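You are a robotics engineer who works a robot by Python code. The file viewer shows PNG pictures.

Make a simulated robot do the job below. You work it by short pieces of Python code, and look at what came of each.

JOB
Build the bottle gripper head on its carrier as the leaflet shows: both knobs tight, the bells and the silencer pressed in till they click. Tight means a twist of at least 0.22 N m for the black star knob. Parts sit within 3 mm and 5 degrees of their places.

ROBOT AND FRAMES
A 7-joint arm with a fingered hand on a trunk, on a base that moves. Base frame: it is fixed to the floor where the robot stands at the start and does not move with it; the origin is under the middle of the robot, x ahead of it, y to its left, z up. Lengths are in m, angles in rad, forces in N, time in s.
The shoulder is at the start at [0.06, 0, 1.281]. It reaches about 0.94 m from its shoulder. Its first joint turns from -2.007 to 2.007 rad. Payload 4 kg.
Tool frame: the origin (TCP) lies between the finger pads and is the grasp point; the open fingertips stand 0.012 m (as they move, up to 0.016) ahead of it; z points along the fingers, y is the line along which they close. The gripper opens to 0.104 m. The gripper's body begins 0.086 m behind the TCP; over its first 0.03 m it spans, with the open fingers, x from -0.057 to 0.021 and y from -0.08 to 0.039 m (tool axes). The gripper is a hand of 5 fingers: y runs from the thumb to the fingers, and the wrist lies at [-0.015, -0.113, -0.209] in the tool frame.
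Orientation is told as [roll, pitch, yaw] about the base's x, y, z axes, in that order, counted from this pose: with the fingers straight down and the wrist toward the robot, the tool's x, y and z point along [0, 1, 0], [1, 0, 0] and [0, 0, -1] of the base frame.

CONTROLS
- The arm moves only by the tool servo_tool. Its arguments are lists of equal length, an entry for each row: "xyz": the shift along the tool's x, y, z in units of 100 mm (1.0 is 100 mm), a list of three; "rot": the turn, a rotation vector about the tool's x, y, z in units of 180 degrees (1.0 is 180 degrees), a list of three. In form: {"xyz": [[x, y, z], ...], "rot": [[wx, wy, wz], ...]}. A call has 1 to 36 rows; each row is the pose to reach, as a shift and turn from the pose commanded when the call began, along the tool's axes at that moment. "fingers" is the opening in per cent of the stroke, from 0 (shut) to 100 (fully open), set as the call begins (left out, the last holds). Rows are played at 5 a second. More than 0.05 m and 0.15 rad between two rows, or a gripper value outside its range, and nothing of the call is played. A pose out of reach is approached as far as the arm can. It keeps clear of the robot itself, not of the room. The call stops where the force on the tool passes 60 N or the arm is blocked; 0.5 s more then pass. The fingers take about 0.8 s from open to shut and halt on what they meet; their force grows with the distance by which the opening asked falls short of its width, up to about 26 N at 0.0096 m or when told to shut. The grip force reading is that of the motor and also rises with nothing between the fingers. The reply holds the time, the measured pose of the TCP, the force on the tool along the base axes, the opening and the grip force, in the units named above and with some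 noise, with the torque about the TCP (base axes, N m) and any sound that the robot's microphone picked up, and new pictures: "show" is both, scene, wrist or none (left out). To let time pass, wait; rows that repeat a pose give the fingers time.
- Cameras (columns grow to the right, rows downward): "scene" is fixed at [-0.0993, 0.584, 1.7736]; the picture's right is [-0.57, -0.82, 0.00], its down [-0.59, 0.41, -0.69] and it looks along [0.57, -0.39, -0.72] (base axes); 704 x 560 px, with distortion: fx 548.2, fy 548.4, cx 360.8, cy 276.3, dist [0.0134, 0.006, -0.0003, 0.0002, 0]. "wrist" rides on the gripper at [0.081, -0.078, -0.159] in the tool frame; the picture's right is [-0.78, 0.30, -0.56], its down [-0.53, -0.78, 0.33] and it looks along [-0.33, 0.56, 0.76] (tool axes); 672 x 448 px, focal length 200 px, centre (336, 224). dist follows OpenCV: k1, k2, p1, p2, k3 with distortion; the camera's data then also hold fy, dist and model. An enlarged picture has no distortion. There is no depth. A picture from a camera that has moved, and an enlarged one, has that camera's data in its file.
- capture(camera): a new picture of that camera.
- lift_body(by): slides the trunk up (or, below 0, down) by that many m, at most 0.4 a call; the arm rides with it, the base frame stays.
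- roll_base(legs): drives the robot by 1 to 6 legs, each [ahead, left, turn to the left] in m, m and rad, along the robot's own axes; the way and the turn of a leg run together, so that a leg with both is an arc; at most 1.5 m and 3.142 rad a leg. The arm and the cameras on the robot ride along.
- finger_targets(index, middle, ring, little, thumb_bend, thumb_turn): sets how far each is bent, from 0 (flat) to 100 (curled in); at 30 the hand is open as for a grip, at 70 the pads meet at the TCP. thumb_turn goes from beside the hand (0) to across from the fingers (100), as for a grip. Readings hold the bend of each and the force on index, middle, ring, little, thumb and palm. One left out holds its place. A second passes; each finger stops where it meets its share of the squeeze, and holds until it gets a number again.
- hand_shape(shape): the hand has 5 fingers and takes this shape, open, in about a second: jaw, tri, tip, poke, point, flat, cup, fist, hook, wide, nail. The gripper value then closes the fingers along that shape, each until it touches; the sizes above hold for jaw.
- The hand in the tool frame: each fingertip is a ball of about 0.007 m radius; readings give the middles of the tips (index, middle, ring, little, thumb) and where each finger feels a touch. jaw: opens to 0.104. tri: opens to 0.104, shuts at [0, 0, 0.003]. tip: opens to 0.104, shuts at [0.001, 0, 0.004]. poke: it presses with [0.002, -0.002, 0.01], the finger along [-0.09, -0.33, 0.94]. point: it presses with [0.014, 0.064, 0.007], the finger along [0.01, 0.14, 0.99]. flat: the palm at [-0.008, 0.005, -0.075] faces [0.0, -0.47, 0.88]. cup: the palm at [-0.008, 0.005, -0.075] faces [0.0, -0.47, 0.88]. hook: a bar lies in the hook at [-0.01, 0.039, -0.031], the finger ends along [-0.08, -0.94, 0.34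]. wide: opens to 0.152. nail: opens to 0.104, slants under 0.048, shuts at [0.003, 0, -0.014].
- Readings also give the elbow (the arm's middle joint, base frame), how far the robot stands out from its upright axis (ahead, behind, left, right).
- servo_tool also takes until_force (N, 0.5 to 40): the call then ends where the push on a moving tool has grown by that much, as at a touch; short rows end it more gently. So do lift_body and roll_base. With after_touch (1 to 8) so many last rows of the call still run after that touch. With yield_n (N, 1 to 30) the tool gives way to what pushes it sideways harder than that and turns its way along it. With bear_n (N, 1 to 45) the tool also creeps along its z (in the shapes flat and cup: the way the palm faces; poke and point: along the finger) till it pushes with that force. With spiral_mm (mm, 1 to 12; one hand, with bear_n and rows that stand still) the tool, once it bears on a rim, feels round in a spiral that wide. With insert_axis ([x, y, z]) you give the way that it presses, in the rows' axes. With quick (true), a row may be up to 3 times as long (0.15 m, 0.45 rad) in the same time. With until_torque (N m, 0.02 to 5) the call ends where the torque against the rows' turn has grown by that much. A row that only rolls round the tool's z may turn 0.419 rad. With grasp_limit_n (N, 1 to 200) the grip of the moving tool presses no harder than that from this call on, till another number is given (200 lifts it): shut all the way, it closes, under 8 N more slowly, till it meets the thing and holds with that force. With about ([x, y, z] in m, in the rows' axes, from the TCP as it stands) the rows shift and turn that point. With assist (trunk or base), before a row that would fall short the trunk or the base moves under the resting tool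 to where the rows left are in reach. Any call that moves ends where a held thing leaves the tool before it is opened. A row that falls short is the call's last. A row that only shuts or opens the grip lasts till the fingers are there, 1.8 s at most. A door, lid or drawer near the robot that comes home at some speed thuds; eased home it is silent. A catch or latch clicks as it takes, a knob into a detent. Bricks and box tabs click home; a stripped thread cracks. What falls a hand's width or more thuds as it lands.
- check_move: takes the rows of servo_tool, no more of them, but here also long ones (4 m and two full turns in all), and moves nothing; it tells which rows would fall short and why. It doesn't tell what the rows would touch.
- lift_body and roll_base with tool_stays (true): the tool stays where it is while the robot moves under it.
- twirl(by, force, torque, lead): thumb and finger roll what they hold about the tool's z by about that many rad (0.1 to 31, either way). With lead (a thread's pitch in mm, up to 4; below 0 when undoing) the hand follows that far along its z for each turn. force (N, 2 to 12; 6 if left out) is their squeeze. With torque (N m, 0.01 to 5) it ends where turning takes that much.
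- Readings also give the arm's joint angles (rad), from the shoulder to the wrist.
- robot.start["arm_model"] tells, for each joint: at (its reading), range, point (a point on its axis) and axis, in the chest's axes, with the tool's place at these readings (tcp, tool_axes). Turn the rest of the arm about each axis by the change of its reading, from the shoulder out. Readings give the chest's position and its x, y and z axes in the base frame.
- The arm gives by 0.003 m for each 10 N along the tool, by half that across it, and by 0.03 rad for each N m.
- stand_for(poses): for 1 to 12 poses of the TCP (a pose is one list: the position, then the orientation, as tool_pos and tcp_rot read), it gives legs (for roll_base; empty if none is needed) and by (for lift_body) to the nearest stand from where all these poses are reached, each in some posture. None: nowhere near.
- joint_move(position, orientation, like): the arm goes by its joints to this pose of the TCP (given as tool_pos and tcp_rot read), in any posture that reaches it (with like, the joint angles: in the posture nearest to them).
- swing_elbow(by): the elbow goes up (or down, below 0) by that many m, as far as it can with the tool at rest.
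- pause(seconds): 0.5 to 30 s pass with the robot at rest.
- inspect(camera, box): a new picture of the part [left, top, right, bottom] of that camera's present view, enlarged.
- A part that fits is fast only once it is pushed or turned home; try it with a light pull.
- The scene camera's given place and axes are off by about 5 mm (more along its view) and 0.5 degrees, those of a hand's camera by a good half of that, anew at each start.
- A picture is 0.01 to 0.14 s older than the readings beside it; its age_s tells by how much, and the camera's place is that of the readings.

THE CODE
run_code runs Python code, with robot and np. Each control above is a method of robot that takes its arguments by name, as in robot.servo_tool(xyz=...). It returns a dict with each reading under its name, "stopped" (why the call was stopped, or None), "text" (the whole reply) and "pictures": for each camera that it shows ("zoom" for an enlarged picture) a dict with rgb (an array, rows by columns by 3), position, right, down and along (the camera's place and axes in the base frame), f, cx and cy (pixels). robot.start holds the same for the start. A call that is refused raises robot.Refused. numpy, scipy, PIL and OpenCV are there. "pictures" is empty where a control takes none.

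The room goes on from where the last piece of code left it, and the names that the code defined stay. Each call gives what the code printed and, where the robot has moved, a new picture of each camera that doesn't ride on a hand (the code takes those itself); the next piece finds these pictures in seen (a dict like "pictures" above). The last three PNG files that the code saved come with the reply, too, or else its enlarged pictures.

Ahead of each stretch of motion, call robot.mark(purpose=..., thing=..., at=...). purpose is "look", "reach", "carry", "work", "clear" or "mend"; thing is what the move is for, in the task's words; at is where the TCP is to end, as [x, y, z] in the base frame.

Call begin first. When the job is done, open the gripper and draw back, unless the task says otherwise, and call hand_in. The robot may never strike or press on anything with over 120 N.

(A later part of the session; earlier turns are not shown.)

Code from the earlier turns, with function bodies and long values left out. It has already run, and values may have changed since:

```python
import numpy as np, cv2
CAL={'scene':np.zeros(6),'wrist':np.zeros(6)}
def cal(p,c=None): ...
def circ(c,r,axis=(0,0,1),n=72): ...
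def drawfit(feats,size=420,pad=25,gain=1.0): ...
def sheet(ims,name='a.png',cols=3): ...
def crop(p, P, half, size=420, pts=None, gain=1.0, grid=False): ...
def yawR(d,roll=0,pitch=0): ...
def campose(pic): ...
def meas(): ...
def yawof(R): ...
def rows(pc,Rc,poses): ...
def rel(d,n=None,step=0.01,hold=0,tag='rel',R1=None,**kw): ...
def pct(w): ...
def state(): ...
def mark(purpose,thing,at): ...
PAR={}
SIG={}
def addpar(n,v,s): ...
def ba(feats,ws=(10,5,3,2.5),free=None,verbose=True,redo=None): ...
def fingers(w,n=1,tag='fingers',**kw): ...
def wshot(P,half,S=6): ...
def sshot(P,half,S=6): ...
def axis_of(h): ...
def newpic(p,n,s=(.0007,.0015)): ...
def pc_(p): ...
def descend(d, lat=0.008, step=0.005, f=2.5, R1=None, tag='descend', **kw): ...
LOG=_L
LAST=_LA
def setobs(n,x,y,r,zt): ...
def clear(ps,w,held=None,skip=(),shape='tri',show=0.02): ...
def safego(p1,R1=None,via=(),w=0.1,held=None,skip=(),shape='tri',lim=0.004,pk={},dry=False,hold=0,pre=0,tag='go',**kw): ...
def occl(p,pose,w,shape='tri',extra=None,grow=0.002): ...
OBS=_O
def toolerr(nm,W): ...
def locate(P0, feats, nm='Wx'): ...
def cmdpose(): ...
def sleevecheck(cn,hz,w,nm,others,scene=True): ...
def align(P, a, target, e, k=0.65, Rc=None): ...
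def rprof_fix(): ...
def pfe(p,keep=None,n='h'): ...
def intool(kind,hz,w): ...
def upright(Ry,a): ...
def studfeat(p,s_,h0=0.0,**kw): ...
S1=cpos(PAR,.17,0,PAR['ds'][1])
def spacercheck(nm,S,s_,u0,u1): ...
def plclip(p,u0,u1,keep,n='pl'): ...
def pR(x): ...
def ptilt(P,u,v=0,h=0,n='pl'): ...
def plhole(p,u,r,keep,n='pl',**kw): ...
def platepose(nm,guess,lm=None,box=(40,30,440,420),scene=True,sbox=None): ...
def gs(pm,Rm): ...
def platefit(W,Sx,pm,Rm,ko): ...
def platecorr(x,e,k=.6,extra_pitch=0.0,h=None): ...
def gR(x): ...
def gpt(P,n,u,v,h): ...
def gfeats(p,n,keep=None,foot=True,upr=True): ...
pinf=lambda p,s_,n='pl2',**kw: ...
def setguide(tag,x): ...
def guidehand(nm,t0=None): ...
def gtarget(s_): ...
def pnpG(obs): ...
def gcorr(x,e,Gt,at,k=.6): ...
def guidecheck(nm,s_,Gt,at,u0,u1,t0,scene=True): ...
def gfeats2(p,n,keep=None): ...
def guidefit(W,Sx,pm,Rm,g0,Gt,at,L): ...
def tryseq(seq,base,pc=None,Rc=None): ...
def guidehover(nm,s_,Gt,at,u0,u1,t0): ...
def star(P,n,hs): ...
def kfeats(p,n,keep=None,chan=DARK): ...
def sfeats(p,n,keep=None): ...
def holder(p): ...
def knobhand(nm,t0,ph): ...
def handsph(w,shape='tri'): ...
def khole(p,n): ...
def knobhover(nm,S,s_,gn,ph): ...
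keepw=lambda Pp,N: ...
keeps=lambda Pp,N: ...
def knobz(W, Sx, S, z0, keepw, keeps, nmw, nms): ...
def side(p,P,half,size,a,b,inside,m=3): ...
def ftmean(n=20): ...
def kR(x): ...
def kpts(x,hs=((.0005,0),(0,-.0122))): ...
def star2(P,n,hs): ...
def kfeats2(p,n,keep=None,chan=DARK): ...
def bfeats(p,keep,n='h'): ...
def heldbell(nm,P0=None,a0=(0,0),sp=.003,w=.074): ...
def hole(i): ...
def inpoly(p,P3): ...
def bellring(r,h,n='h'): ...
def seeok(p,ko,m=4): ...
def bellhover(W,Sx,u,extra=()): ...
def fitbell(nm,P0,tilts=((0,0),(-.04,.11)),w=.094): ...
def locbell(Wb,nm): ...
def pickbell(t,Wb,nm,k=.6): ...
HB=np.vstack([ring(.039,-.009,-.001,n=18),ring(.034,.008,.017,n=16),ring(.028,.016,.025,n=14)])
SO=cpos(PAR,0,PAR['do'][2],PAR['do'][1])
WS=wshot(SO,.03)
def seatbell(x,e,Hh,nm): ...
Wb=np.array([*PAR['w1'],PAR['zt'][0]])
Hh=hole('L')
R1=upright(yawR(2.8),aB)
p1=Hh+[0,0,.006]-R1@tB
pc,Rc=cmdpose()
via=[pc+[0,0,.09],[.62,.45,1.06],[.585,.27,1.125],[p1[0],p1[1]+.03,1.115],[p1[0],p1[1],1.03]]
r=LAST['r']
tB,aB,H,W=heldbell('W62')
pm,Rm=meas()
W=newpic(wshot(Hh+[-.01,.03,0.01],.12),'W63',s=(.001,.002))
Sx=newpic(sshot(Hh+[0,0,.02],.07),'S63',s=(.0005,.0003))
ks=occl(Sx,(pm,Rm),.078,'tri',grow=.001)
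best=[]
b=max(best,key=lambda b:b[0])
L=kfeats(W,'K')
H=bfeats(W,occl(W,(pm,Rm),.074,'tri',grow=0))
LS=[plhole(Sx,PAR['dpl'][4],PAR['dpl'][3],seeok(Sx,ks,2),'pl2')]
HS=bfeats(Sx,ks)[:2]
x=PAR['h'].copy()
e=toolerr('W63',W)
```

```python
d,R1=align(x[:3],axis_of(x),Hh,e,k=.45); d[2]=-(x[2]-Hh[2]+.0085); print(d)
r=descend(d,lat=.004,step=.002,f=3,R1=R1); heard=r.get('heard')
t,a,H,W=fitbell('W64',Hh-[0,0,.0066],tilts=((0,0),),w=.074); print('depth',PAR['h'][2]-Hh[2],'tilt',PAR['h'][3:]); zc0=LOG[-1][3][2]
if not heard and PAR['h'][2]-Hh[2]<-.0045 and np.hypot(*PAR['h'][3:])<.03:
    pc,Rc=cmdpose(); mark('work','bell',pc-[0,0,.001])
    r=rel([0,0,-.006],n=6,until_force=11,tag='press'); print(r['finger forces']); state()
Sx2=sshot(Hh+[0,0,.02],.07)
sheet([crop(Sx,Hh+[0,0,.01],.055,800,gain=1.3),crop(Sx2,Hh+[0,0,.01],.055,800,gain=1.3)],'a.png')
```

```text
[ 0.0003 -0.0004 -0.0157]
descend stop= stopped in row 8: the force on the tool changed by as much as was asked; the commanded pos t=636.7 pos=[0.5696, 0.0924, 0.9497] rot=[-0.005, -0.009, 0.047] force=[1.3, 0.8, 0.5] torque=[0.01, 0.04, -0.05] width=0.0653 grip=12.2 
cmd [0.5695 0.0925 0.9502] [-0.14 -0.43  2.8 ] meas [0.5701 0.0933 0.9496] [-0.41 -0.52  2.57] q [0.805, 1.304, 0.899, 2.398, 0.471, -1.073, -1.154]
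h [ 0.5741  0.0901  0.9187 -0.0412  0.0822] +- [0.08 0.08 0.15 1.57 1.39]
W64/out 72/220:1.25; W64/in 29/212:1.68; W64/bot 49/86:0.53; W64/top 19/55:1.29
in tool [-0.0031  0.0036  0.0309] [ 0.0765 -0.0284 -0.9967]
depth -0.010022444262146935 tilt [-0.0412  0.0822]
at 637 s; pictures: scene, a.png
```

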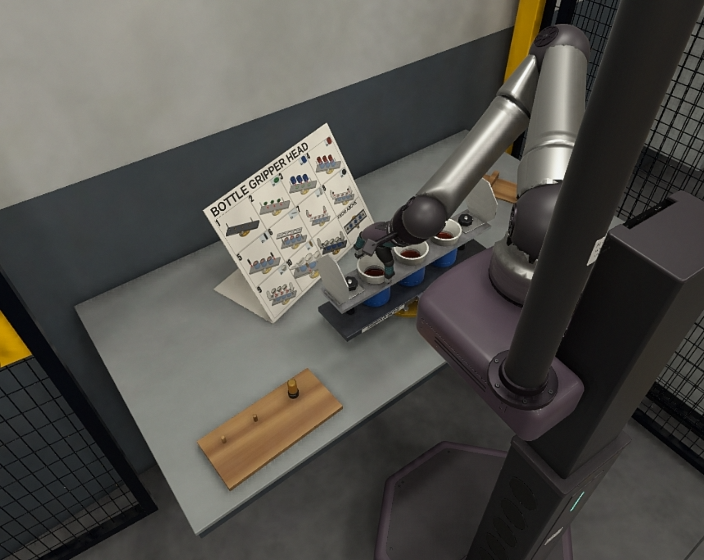

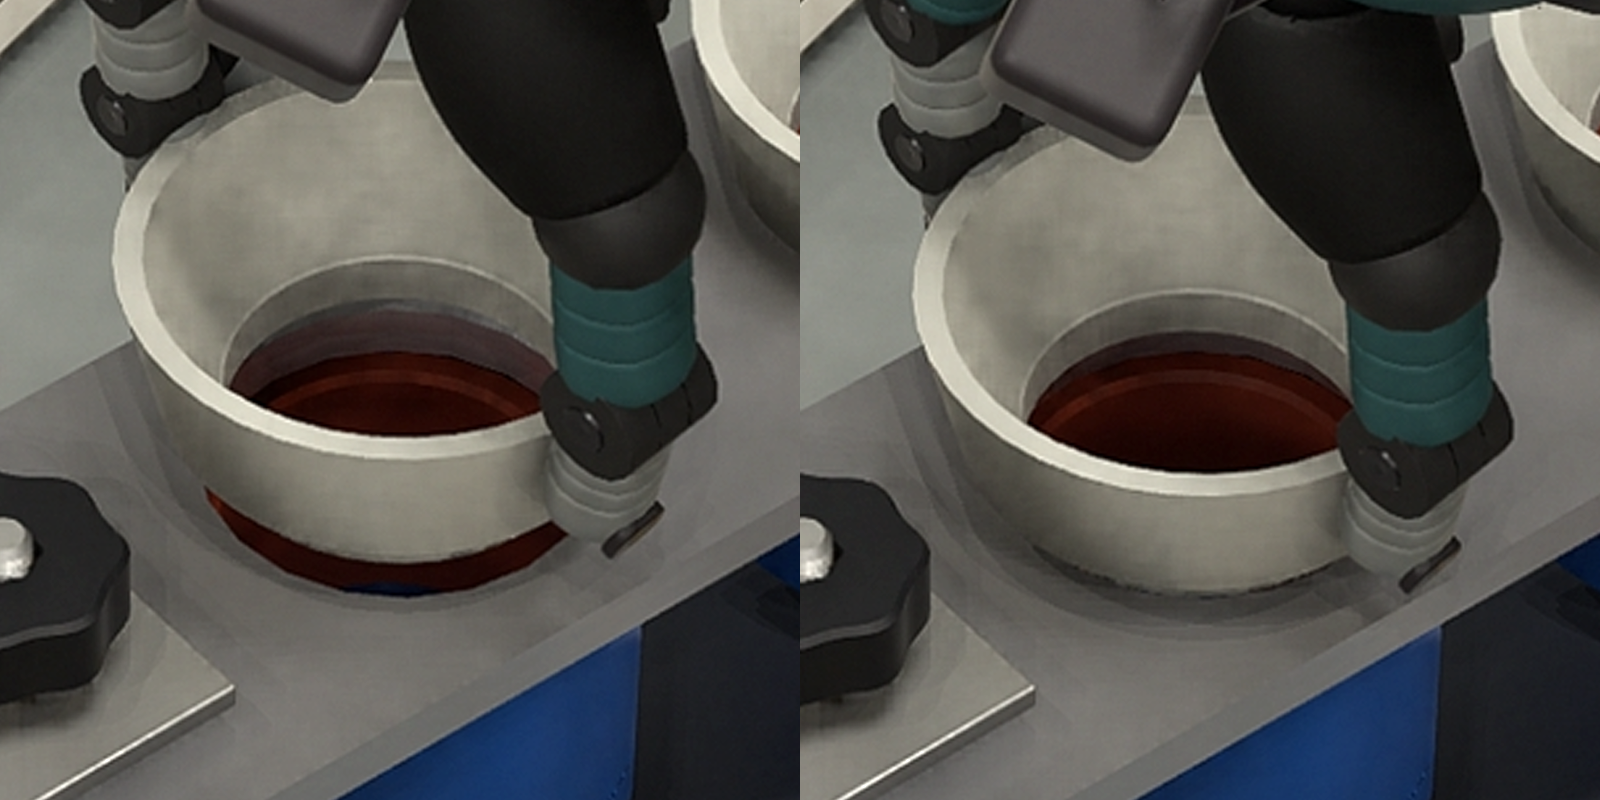

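```python
def lefthover(nw,ns):
    global pm,Rm,W,Sx,H
    pm,Rm=state()
    W=newpic(wshot(Hh+[-.01,.03,0.01],.12),nw,s=(.001,.002)); Sx=newpic(sshot(Hh+[0,0,.02],.07),ns,s=(.0005,.0003))
    ks=occl(Sx,(pm,Rm),.078,'tri',grow=.001)
    L=kfeats(W,'K'); ba(L,ws=(16,10,6,3),free=[nw])
    addpar('h',[*(campose(cal(W,CAL['wrist']+PAR[nw]))[0]+Rm@tB),0,0],[.003,.003,.003,.05,.05])
    H=bfeats(W,occl(W,(pm,Rm),.074,'tri',grow=0)); ba(H,ws=(14,10,8,5,3),free=['h']); print('wrist',PAR['h'][:3]-Hh)
    HS=bfeats(Sx,ks)[:2]; PAR[ns][:]=PAR['S63']
    ba(H+L+HS,ws=(8,5,3,3),free=['h',nw]); x=PAR['h'].copy(); e=toolerr(nw,W); print('both: bell-hole',x[:3]-Hh,'tilt',x[3:],'lag',e)
    sheet(drawfit(H+L+HS,800,30,1.2),'a.png'); return x,e
x,e=lefthover('W65','S65')
```

```text
cmd [0.5695 0.0925 0.9502] [-0.14 -0.43  2.8 ] meas [0.5701 0.0933 0.9496] [-0.41 -0.52  2.57] q [0.805, 1.304, 0.899, 2.398, 0.471, -1.073, -1.154]
W65 [ 0.0001  0.0003 -0.0008 -0.0002  0.0001  0.    ] +- [0.32 0.34 0.2  1.85 1.84 1.88]
W65/knob 113/113:0.20
h [ 0.5706  0.0938  0.9278 -0.004  -0.0115] +- [0.05 0.05 0.09 0.88 0.92]
W65/out 182/224:0.36; W65/in 170/199:0.32; W65/bot 89/89:0.15; W65/top 48/53:0.34
wrist [ 0.0006  0.0003 -0.0009]
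h [ 0.5708  0.0937  0.9276 -0.0047 -0.009 ] +- [0.11 0.06 0.12 1.77 1.7 ]
W65 [-0.0002  0.0003 -0.0006  0.0001  0.0012 -0.001 ] +- [0.28 0.3  0.13 1.68 1.58 0.95]
W65/out 187/224:0.38; W65/in 171/200:0.33; W65/bot 89/89:0.15; W65/top 48/53:0.32; W65/knob 112/113:0.22; S65/out 55/62:0.41; S65/in 49/51:0.25
both: bell-hole [ 0.0008  0.0002 -0.0012] tilt [-0.0047 -0.009 ] lag [ 0.0001  0.0008 -0.0002]
at 637 s; pictures: scene, a.png
```

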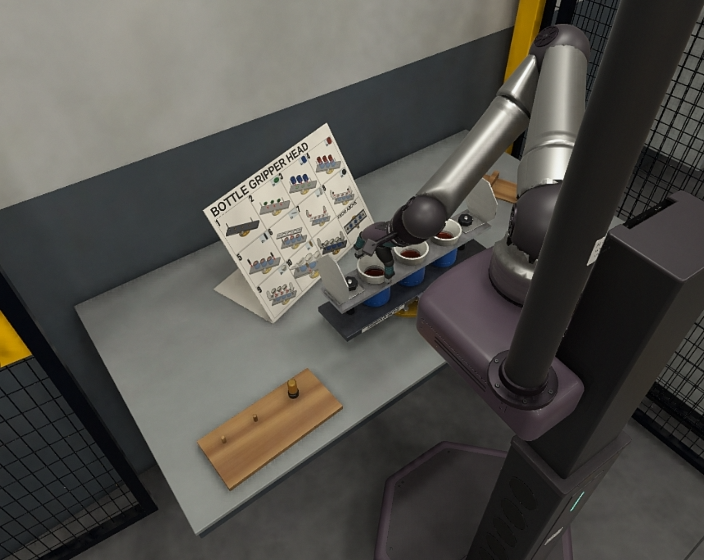

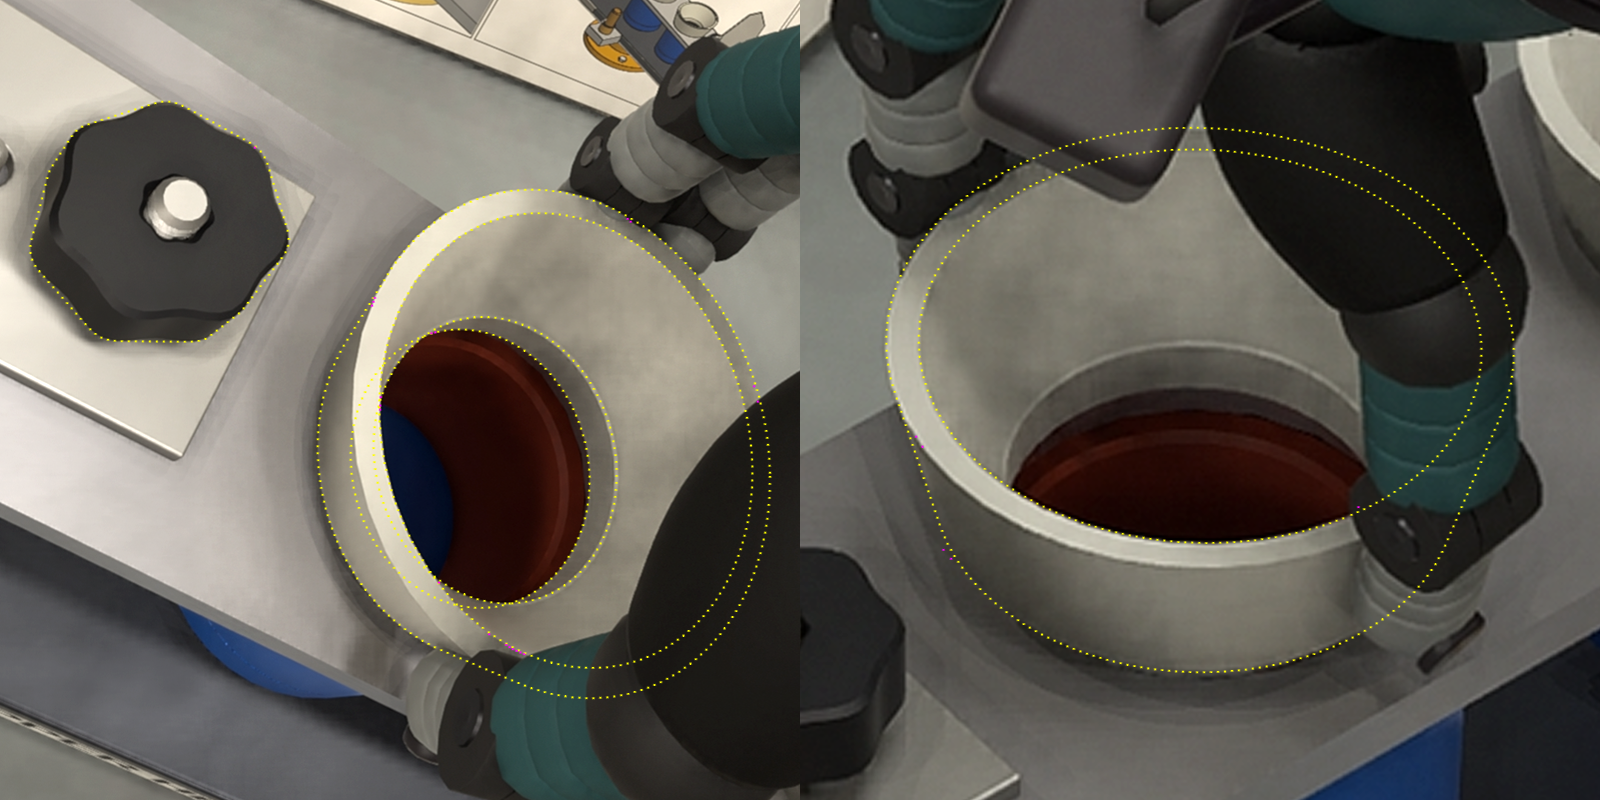

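```python
pc,Rc=cmdpose(); mark('work','bell',pc-[0,0,.0068])
r=descend([-.0003,0,-.008],lat=.002,step=.0015,f=4); heard=r.get('heard')
x,e=lefthover('W66','S66')
```

```text
descend stop=  t=638.3 pos=[0.5678, 0.0931, 0.9442] rot=[-0.005, -0.009, 0.047] force=[-1.1, -1.5, 2.1] torque=[-0.02, 0.0, 0.0] width=0.0652 grip=12.0 
cmd [0.5693 0.0925 0.9422] [-0.14 -0.43  2.8 ] meas [0.5685 0.0927 0.944 ] [-0.35 -0.39  2.62] q [0.799, 1.323, 0.881, 2.391, 0.447, -1.08, -1.145]
W66 [-0.0002 -0.0005  0.0001  0.0001  0.0003  0.0006] +- [0.32 0.33 0.19 1.85 1.84 1.88]
W66/knob 121/121:0.31
h [ 0.57    0.0932  0.922  -0.0018  0.004 ] +- [0.05 0.05 0.09 0.88 0.92]
W66/out 170/229:0.42; W66/in 174/207:0.29; W66/bot 90/90:0.11; W66/top 54/54:0.32
wrist [-0.0001 -0.0003 -0.0068]
h [ 0.5699  0.0932  0.9224 -0.0018  0.005 ] +- [0.11 0.06 0.11 1.78 1.7 ]
W66 [-0.0003 -0.0005 -0.0001  0.0001  0.0011 -0.0008] +- [0.29 0.29 0.12 1.63 1.62 0.98]
W66/out 171/229:0.43; W66/in 175/207:0.32; W66/bot 90/90:0.10; W66/top 54/54:0.29; W66/knob 123/123:0.36; S66/out 48/62:0.48; S66/in 49/52:0.08
both: bell-hole [-0.0001 -0.0004 -0.0064] tilt [-0.0018  0.005 ] lag [-0.0004  0.0006  0.0021]
at 638 s; pictures: scene, a.png
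```

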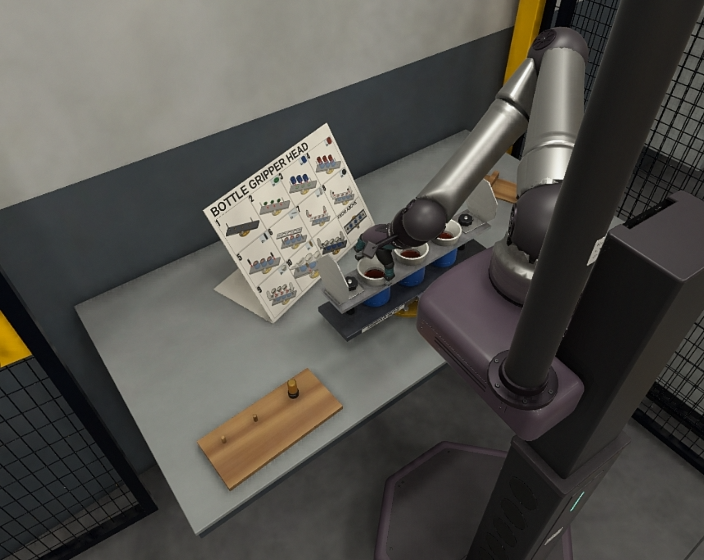

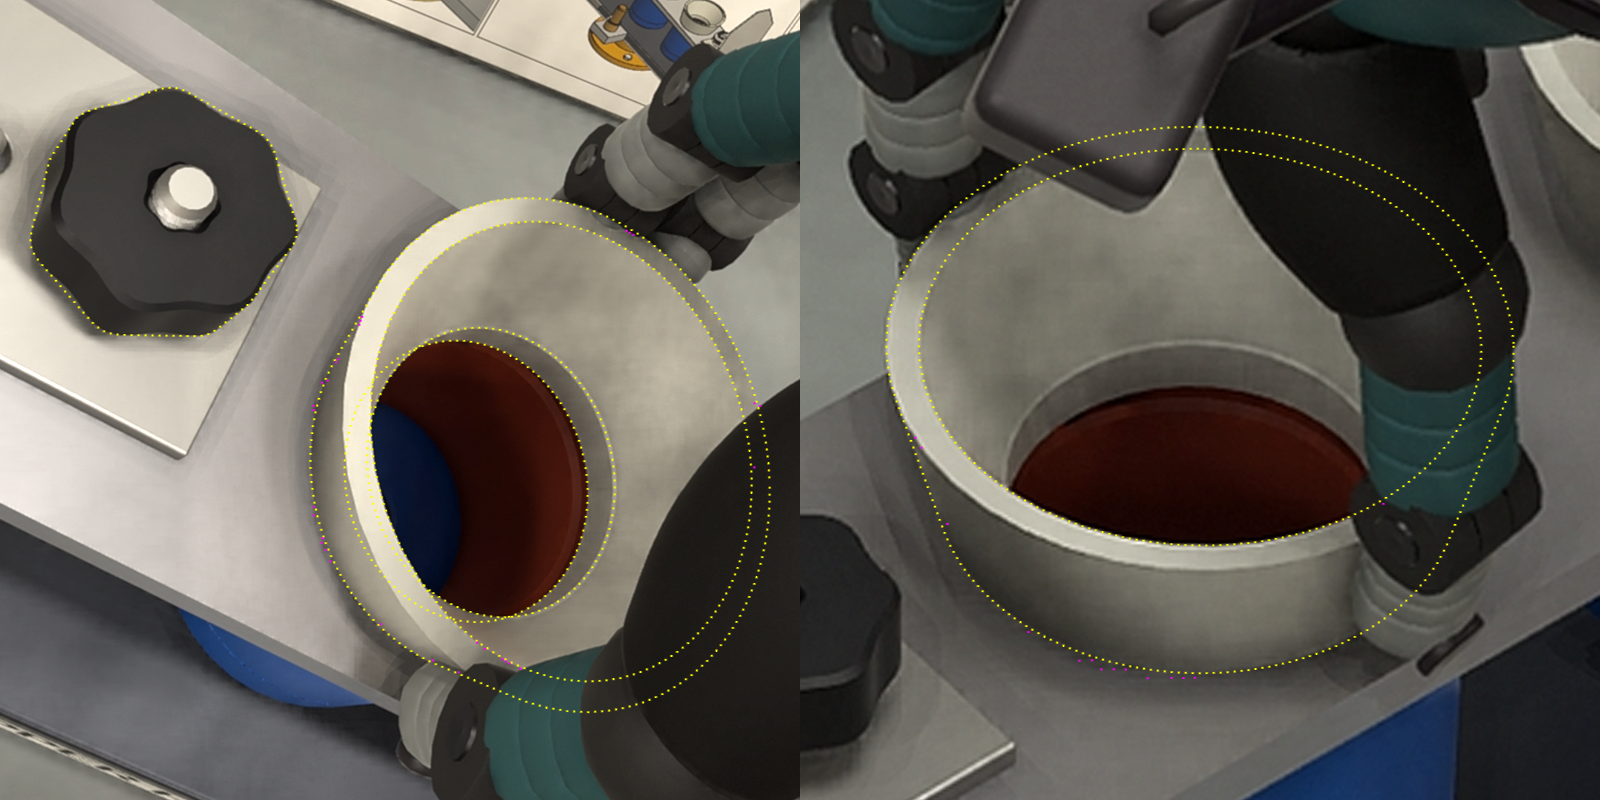

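```python
r=rel([0,0,-.004],n=4,until_force=10,tag='press'); print(r['finger forces'])
x,e=lefthover('W67','S67'); Sx2=Sx
```

```text
press stop=  t=639.2 pos=[0.5685, 0.0921, 0.9417] rot=[-0.005, -0.01, 0.049] force=[0.2, -1.6, 5.6] torque=[0.02, 0.01, 0.01] width=0.0658 grip=12.6 {'heard': 'snap'}
[5.0, 5.7, 0.0, 0.1, 10.2, 0.1]
cmd [0.5693 0.0925 0.9382] [-0.14 -0.43  2.8 ] meas [0.5688 0.0927 0.9437] [-0.36 -0.63  2.77] q [0.798, 1.326, 0.876, 2.388, 0.44, -1.079, -1.145]
W67 [-0.0007 -0.      0.0011 -0.0003  0.0002  0.0005] +- [0.31 0.32 0.19 1.85 1.84 1.87]
W67/knob 118/119:0.29
h [ 0.5703  0.0932  0.921  -0.004   0.0048] +- [0.05 0.05 0.09 0.88 0.92]
W67/out 177/230:0.39; W67/in 173/208:0.31; W67/bot 90/90:0.13; W67/top 54/54:0.30
wrist [ 0.0003 -0.0004 -0.0078]
h [ 0.5703  0.0931  0.9213 -0.0038  0.0064] +- [0.11 0.06 0.11 1.79 1.69]
W67 [-0.0008 -0.0001  0.0009 -0.0002  0.001  -0.0015] +- [0.28 0.29 0.12 1.65 1.6  0.97]
W67/out 176/230:0.38; W67/in 173/208:0.32; W67/bot 90/90:0.14; W67/top 54/54:0.31; W67/knob 119/119:0.32; S67/out 55/62:0.19; S67/in 49/52:0.08
both: bell-hole [ 0.0003 -0.0004 -0.0075] tilt [-0.0038  0.0064] lag [-0.0001  0.0005  0.0045]
at 639 s; pictures: scene, a.png
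```

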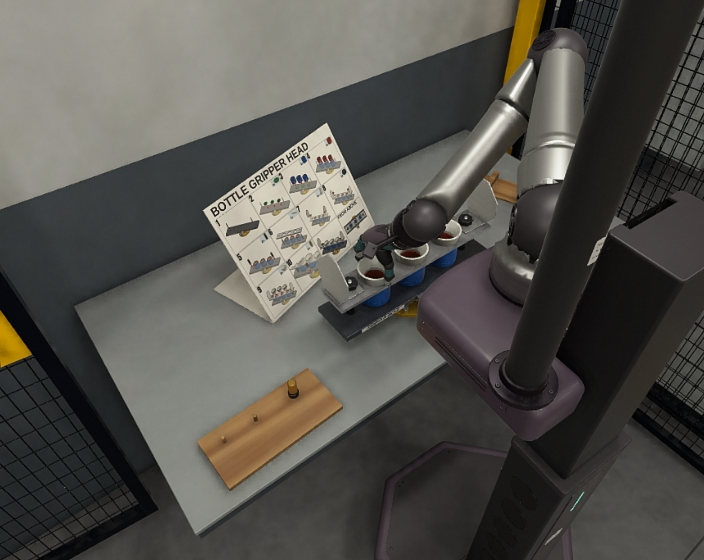

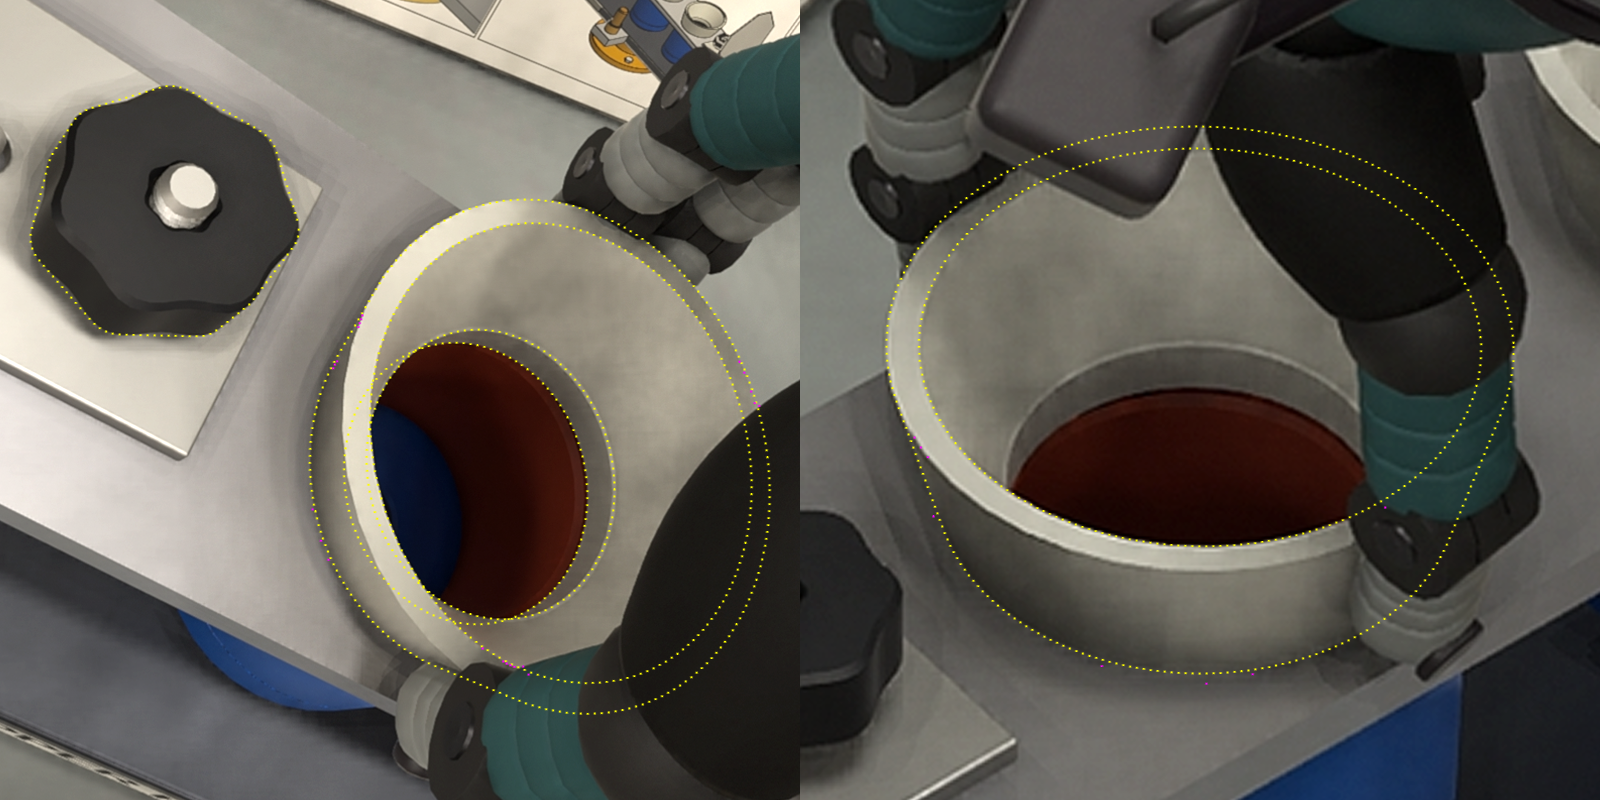

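```python
r=rel([0,0,.0072],n=8,hold=1,until_force=8.0,tag='pull'); print(r['finger forces']); state()
Sx3=sshot(Hh+[0,0,.02],.07); setobs('bL',Hh[0],Hh[1],.039,.953)
Sl=np.array([*PAR['sil'][:2],.84]); Ss=sshot(Sl,.04)
sheet([crop(Sx2,Hh+[0,0,.01],.055,700,gain=1.3),crop(Sx3,Hh+[0,0,.01],.055,700,gain=1.3),crop(Ss,Sl,.035,700,gain=1.3),crop(WS,SO,.025,700)],'a.png',cols=2)
```

```text
pull stop=  t=641.2 pos=[0.5694, 0.0918, 0.9435] rot=[-0.005, -0.009, 0.049] force=[1.1, 0.8, -7.0] torque=[-0.03, -0.06, 0.05] width=0.0675 grip=12.0 
[6.5, 6.3, 0.1, 0.0, 12.0, 0.0]
cmd [0.5693 0.0925 0.9455] [-0.14 -0.44  2.8 ] meas [0.5686 0.0933 0.9436] [-0.35 -0.45  2.72] q [0.799, 1.319, 0.878, 2.393, 0.443, -1.077, -1.141]
at 641 s; pictures: scene, a.png
```

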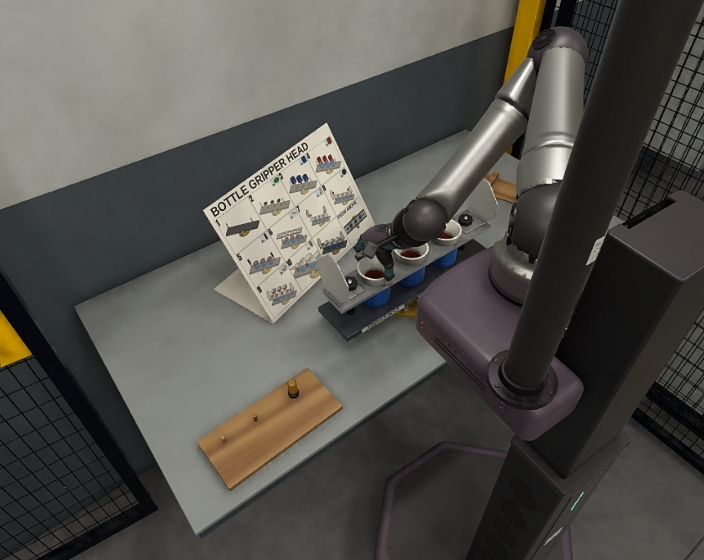

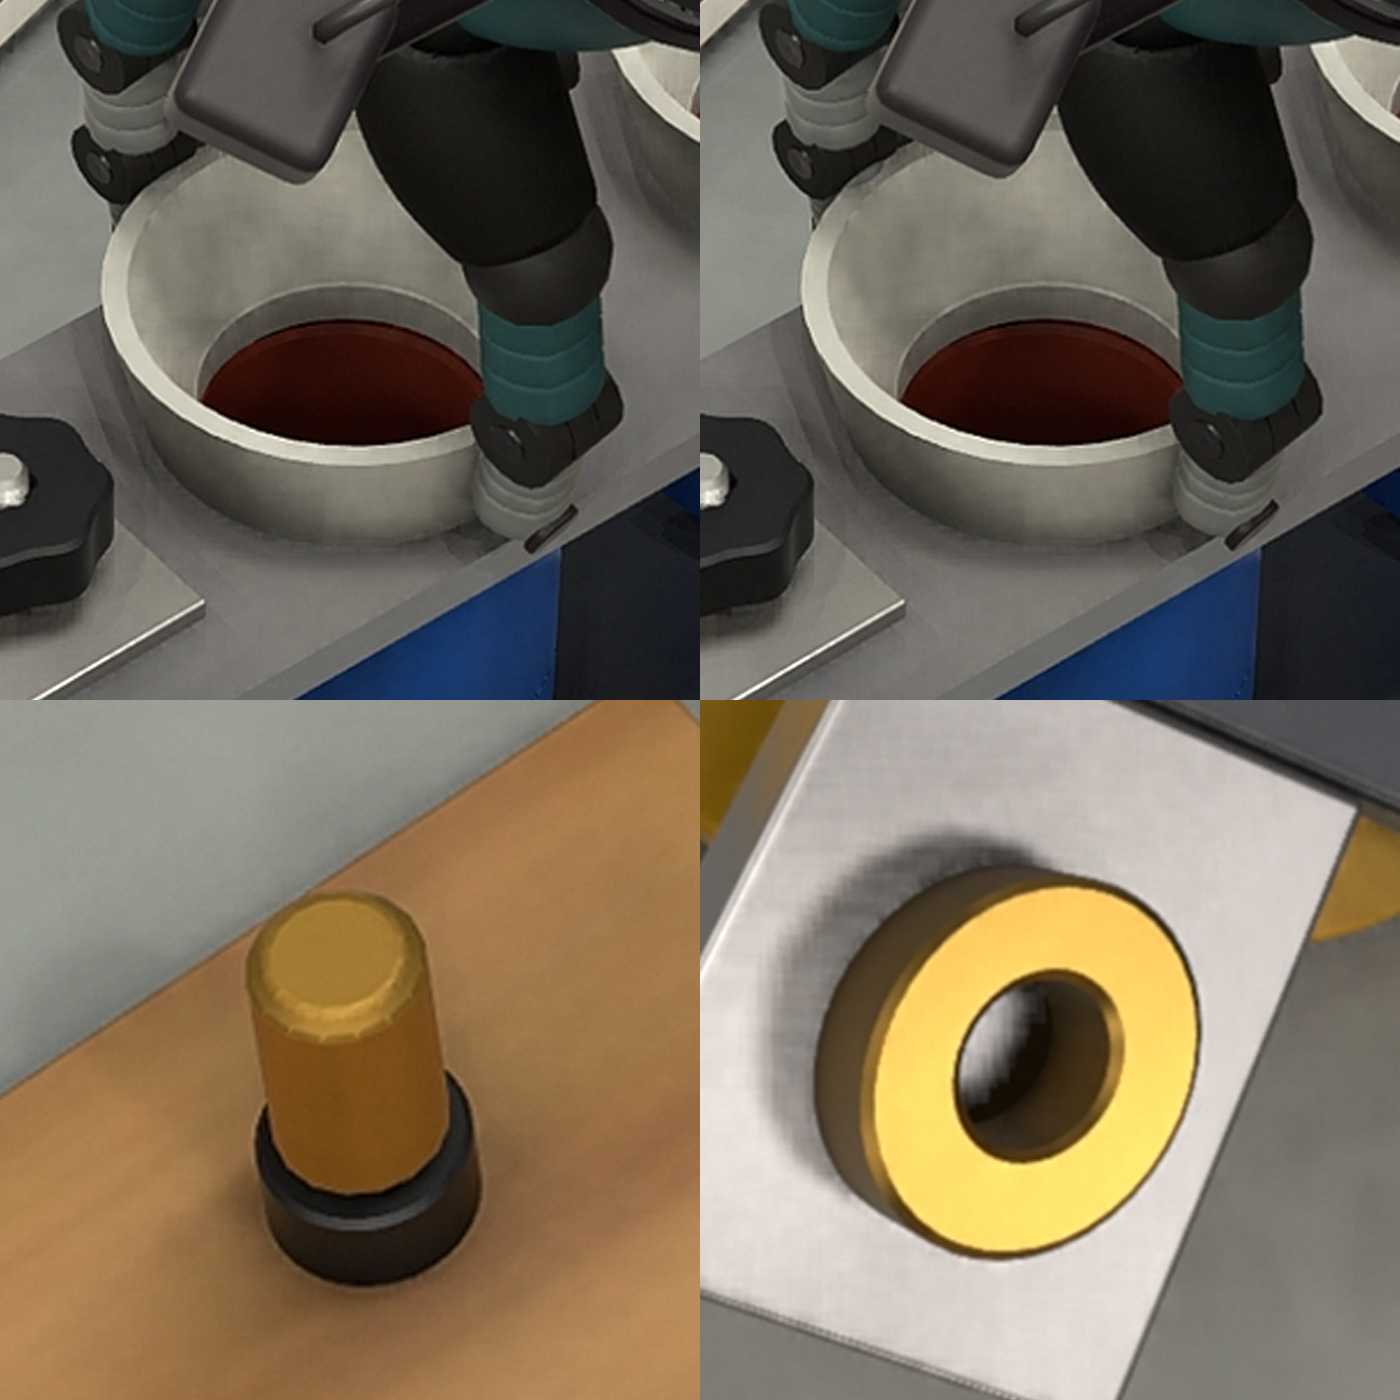

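```python
addpar('SO',SO,[.002,.002,.0004]); addpar('dSO',[.0112,.006,.0119],[.001,.001,.0005])
def sofeats(p,keep=None):
    return [dict(p=p,nm='sotop',dep=['SO','dSO'],f=lambda P:circ(P['SO'],P['dSO'][0]),chan=None,thr=3,step=3,keep=keep),
            dict(p=p,nm='sobore',dep=['SO','dSO'],f=lambda P:circ(P['SO'],P['dSO'][1]),chan=None,thr=3,step=3,keep=keep)]
F=sofeats(WS); ba(F,ws=(8,5,3,2),free=['SO','dSO']); print('was',SO)
Ss=newpic(Ss,'S68',s=(.0001,.0001)); addpar('h',PAR['sil'],[.003,.003,.0002,.01,.01]); G=sfeats(Ss,'h'); ba(G,ws=(6,4,3),free=['h'])
sheet(drawfit(F+G,600,20,1.2),'a.png')
Sl=np.array([*PAR['sil'][:2],.857]); Rs=yawR(-87.2); pc,Rc=cmdpose()
ph=Sl+[0,0,.025]-Rs@np.array([0,.001,0])
via=[pc+[0,0,.06],pc+[-.01,.01,.15],[.51,.22,1.115],[ph[0],ph[1]-.01,1.05],[ph[0],ph[1],.96]]
sk=('bL',)+tuple('pl%d'%i for i in range(10))
ps=safego(ph,Rs,via=via,w=.098,skip=sk,pk=dict(rs=(.2,.85)),dry=True,lim=.01)
print(np.array([[*p,yawof(R)] for p,R in ps]).round(3))
pg=PAR['SO']+[0,0,.029-.006]
print(clear([(pg,Rs),(pg+[0,0,.1],Rs)],.036,skip=('so','car')),robot.check_move(**rows(pc,Rc,[(pc+[0,0,.08],Rc),(pg+[-.01,.05,.12],Rs),(pg+[0,0,.03],Rs),(pg,Rs)]))['text'][:400])
```

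```text
SO [ 0.4948 -0.0128  0.8731] +- [0.02 0.13 0.4 ]
dSO [0.0113 0.006  0.0119] +- [0.03 0.02 0.5 ]
W57/sotop 143/143:0.07; W57/sobore 77/77:0.06
was [ 0.4946 -0.0124  0.8731]
h [ 0.4793  0.3597  0.8139 -0.0051  0.0024] +- [0.22 0.15 0.2  6.5  4.91]
S68/sil 81/83:0.10
19 rows; clearance {} | every row is in reach
[[  0.569   0.092   0.954   2.799]
 [  0.569   0.093   0.979   2.799]
 [  0.567   0.095   1.02    2.799]
 [  0.562   0.1     1.063   2.24 ]
 [  0.55    0.126   1.094  -4.952]
 [  0.537   0.156   1.104 -12.677]
 [  0.526   0.183   1.107 -20.402]
 [  0.517   0.208   1.106 -28.128]
 [  0.509   0.233   1.102 -35.853]
 [  0.502   0.256   1.095 -43.579]
 [  0.496   0.279   1.085 -51.304]
 [  0.491   0.302   1.073 -59.029]
 [  0.485   0.324   1.058 -66.755]
 [  0.481   0.345   1.035 -74.48 ]
 [  0.479   0.356   1.    -82.205]
 [  0.479   0.359   0.956 -87.2  ]
 [  0.479   0.36    0.915 -87.2  ]
 [  0.479   0.361   0.89  -87.2  ]
 [  0.479   0.361   0.882 -87.2  ]]
{} every row is in reach
fingertips at the last pose, as now bent (base frame): [[0.506, -0.052, 0.892], [0.488, -0.052, 0.892], [0.47, -0.01, 0.961], [0.458, -0.009, 0.967], [0.493, 0.028, 0.893]]
at 641 s; pictures: scene, a.png
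```

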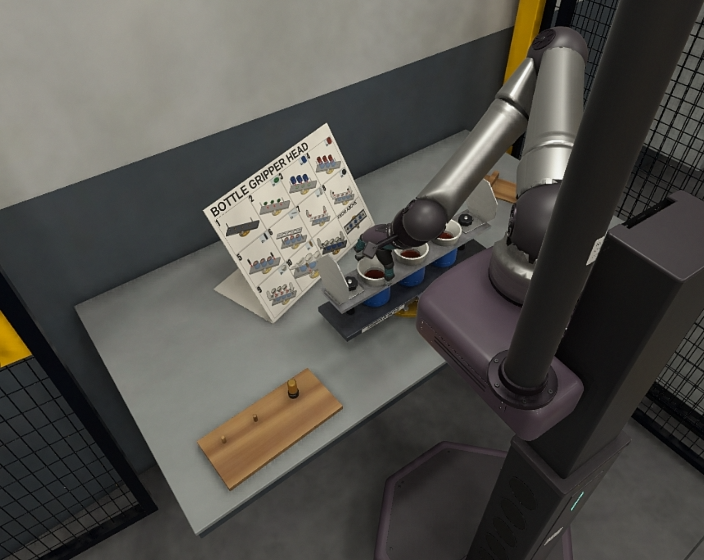

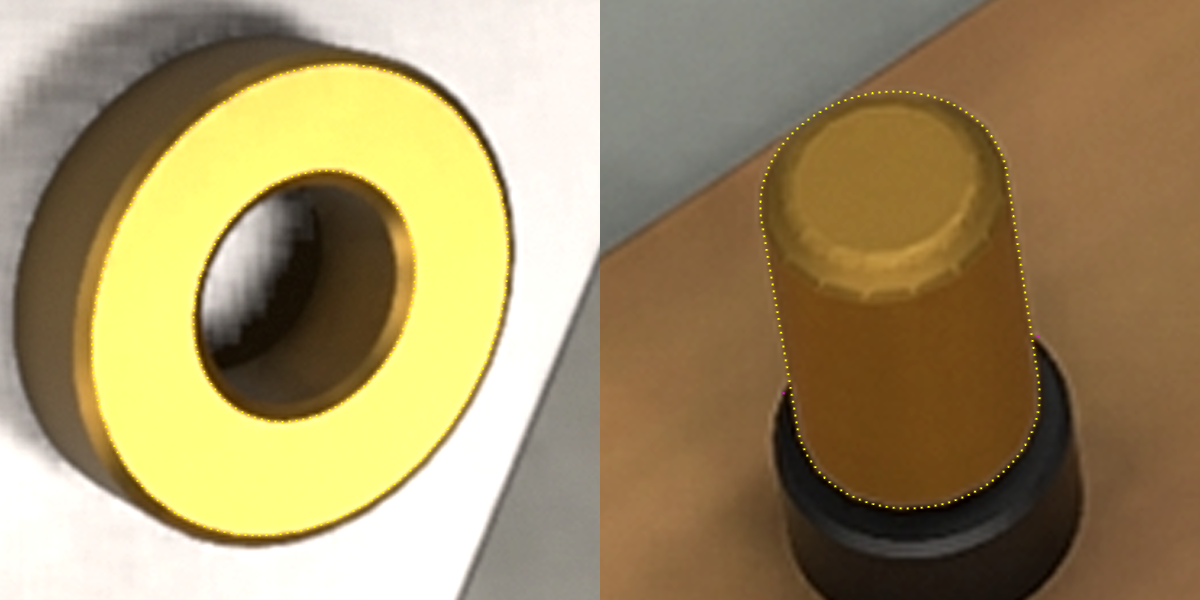

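```python
mark('clear','bell',pc)
r=rel([0,0,-.002],n=1,hold=1,fingers=pct(.098),tag='open'); assert r['gripper_width']>.088 and 'heard' not in r
pc,Rc=cmdpose(); via=[pc+[0,0,.06],pc+[-.01,.01,.15],[.51,.22,1.115],[ph[0],ph[1]-.01,1.05],[ph[0],ph[1],.96]]
mark('reach','silencer',Sl-[0,0,.009])
safego(ph,Rs,via=via,w=.098,skip=sk,pk=dict(rs=(.2,.85)),lim=.01)
pm,Rm=state(); W=newpic(wshot(Sl-[0,0,.015],.04),'W69')
addpar('h',PAR['sil'],[.01,.01,.0006,.003,.003]); H=sfeats(W,'h',occl(W,(pm,Rm),.098,'tri',grow=0)); ba(H,ws=(20,14,9,5,3),free=['h'])
t=Rm.T@(PAR['h'][:3]+[0,0,.035]-pm); pc,Rc=LOG[-1][3:5]; print('in tool',t,'by cmd',Rc.T@(Sl-[0,0,.008]-pc))
Sx3=sshot(hole('L')+[0,0,.02],.07)
sheet(drawfit(H,700,60,1.3)+[crop(Sx3,hole('L')+[0,0,.01],.055,700,gain=1.3)],'a.png')
```

```text
open stop=  t=642.3 pos=[0.57, 0.0927, 0.9435] rot=[-0.005, -0.009, 0.047] force=[0.1, -0.7, -0.6] torque=[-0.01, -0.01, -0.01] width=0.0958 grip=0.0 
19 rows; clearance {} | every row is in reach
go stop=  t=646.7 pos=[0.4807, 0.3621, 0.8804] rot=[0.001, -0.005, -1.521] force=[0.1, 0.8, 0.6] torque=[-0.02, 0.03, 0.01] width=0.095 grip=0.1 
   elbow [0.5339, 0.2093, 1.3147] q [-0.524, 1.473, 0.866, 1.45, 1.936, -1.527, 0.183]
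cmd [0.4791 0.3609 0.8822] [  0.     0.01 -87.2 ] meas [0.4806 0.362  0.8821] [ -0.02  -0.33 -87.19] q [-0.524, 1.473, 0.866, 1.45, 1.936, -1.527, 0.183]
h [ 0.479   0.3596  0.8143 -0.0011 -0.0001] +- [0.14 0.15 0.35 2.43 2.47]
W69/sil 143/145:0.19
in tool [-0.0017  0.0021  0.0328] by cmd [0.     0.0012 0.0332]
at 647 s; pictures: scene, a.png
```

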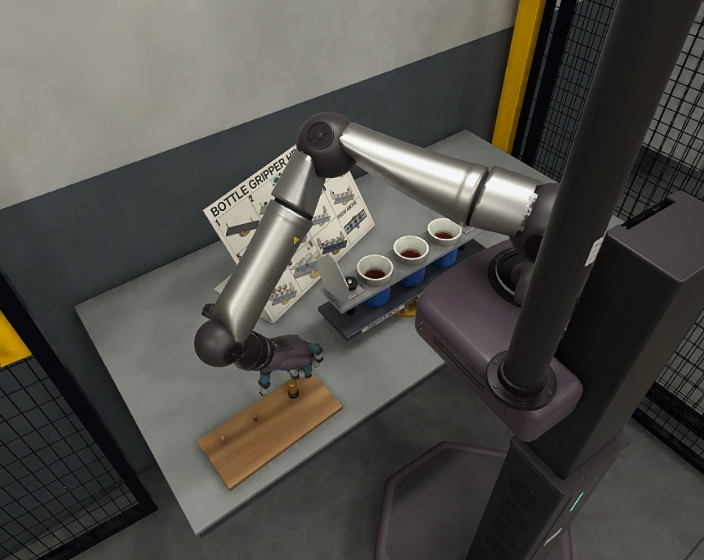

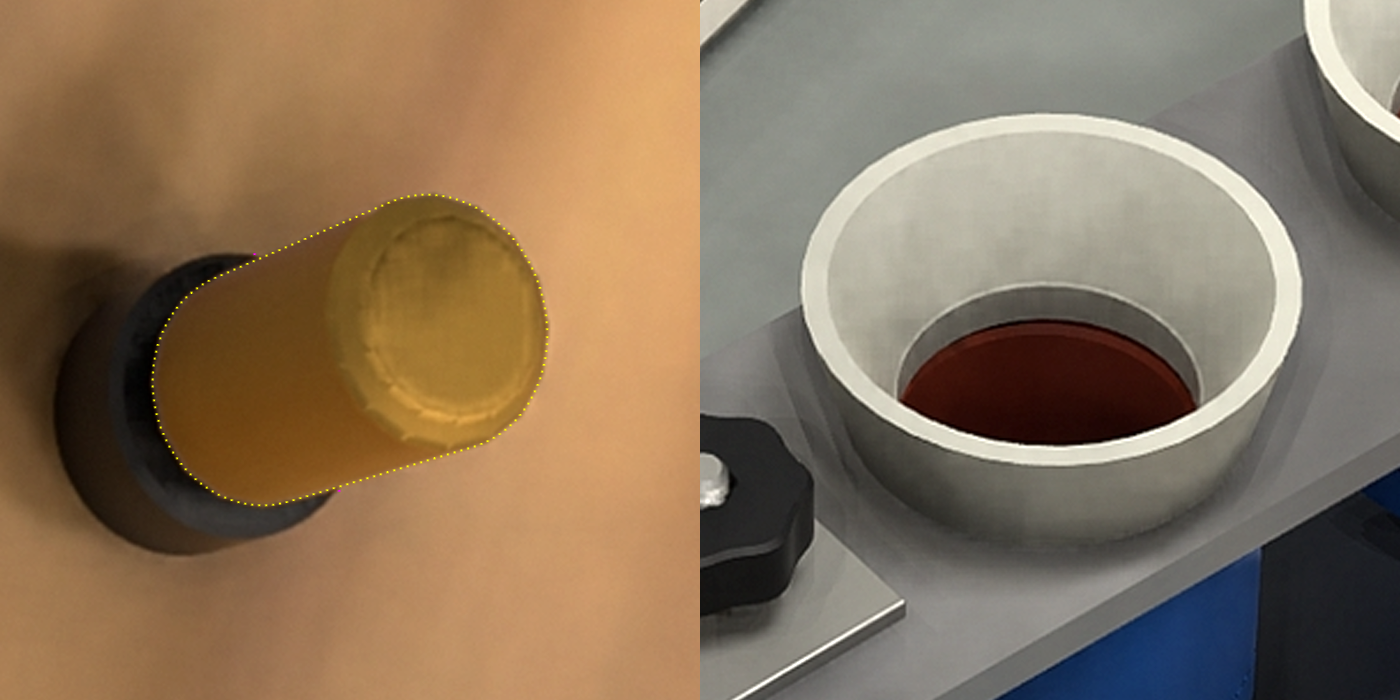

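```python
tc=Rc.T@(PAR['h'][:3]+[0,0,.035]-pc); tt=.45*t+.55*tc
d=Rc@np.array([tt[0],tt[1]-.0005,0]); d[2]=-(pc[2]-.8485)
r=descend(d,step=.008,f=4,fingers=pct(.036)); assert not r['stopped']
def fitsil(nm,P0,a0=(0,0),w=.036,sp=(.003,.003,.0006,.003,.003),ws=(14,9,5,3)):
    pm,Rm=state(); W=newpic(wshot(P0+[0,0,.02],.045),nm)
    addpar('h',[*P0,*a0],sp); H=sfeats(W,'h',occl(W,(pm,Rm),w,'tri',grow=-.001)); ba(H,ws=ws,free=['h'])
    ax=axis_of(PAR['h']); t=Rm.T@(PAR['h'][:3]+ax*.035-pm); print('grip point in tool',t,'axis',Rm.T@ax); return t,Rm.T@ax,H,W
t2,a2,H,W=fitsil('W70',PAR['sil'][:3]); print(r['fingertips'])
sheet(drawfit(H,700,120,1.3),'a.png')
```

```text
descend stop=  t=648.9 pos=[0.4787, 0.3596, 0.8485] rot=[0.001, -0.005, -1.521] force=[0.6, -0.7, 0.9] torque=[0.0, -0.01, 0.01] width=0.0345 grip=0.1 
cmd [0.4783 0.3597 0.8484] [ -0.02  -0.   -87.2 ] meas [0.4792 0.3611 0.8494] [ -0.02  -0.32 -87.26] q [-0.548, 1.539, 0.834, 1.401, 1.906, -1.491, 0.182]
h [ 0.4796  0.3594  0.8145 -0.0008  0.    ] +- [0.13 0.14 0.28 2.39 2.48]
W70/sil 167/168:0.20
grip point in tool [ 0.0003  0.0017 -0.0001] axis [-0.0012  0.0055 -1.    ]
[[0.0088, 0.0251, 0.0044], [-0.009, 0.0241, 0.0042], [-0.0255, -0.0075, -0.0556], [-0.0353, -0.0082, -0.0621], [-0.0003, -0.0253, 0.0029]]
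at 649 s; pictures: scene, a.png
```

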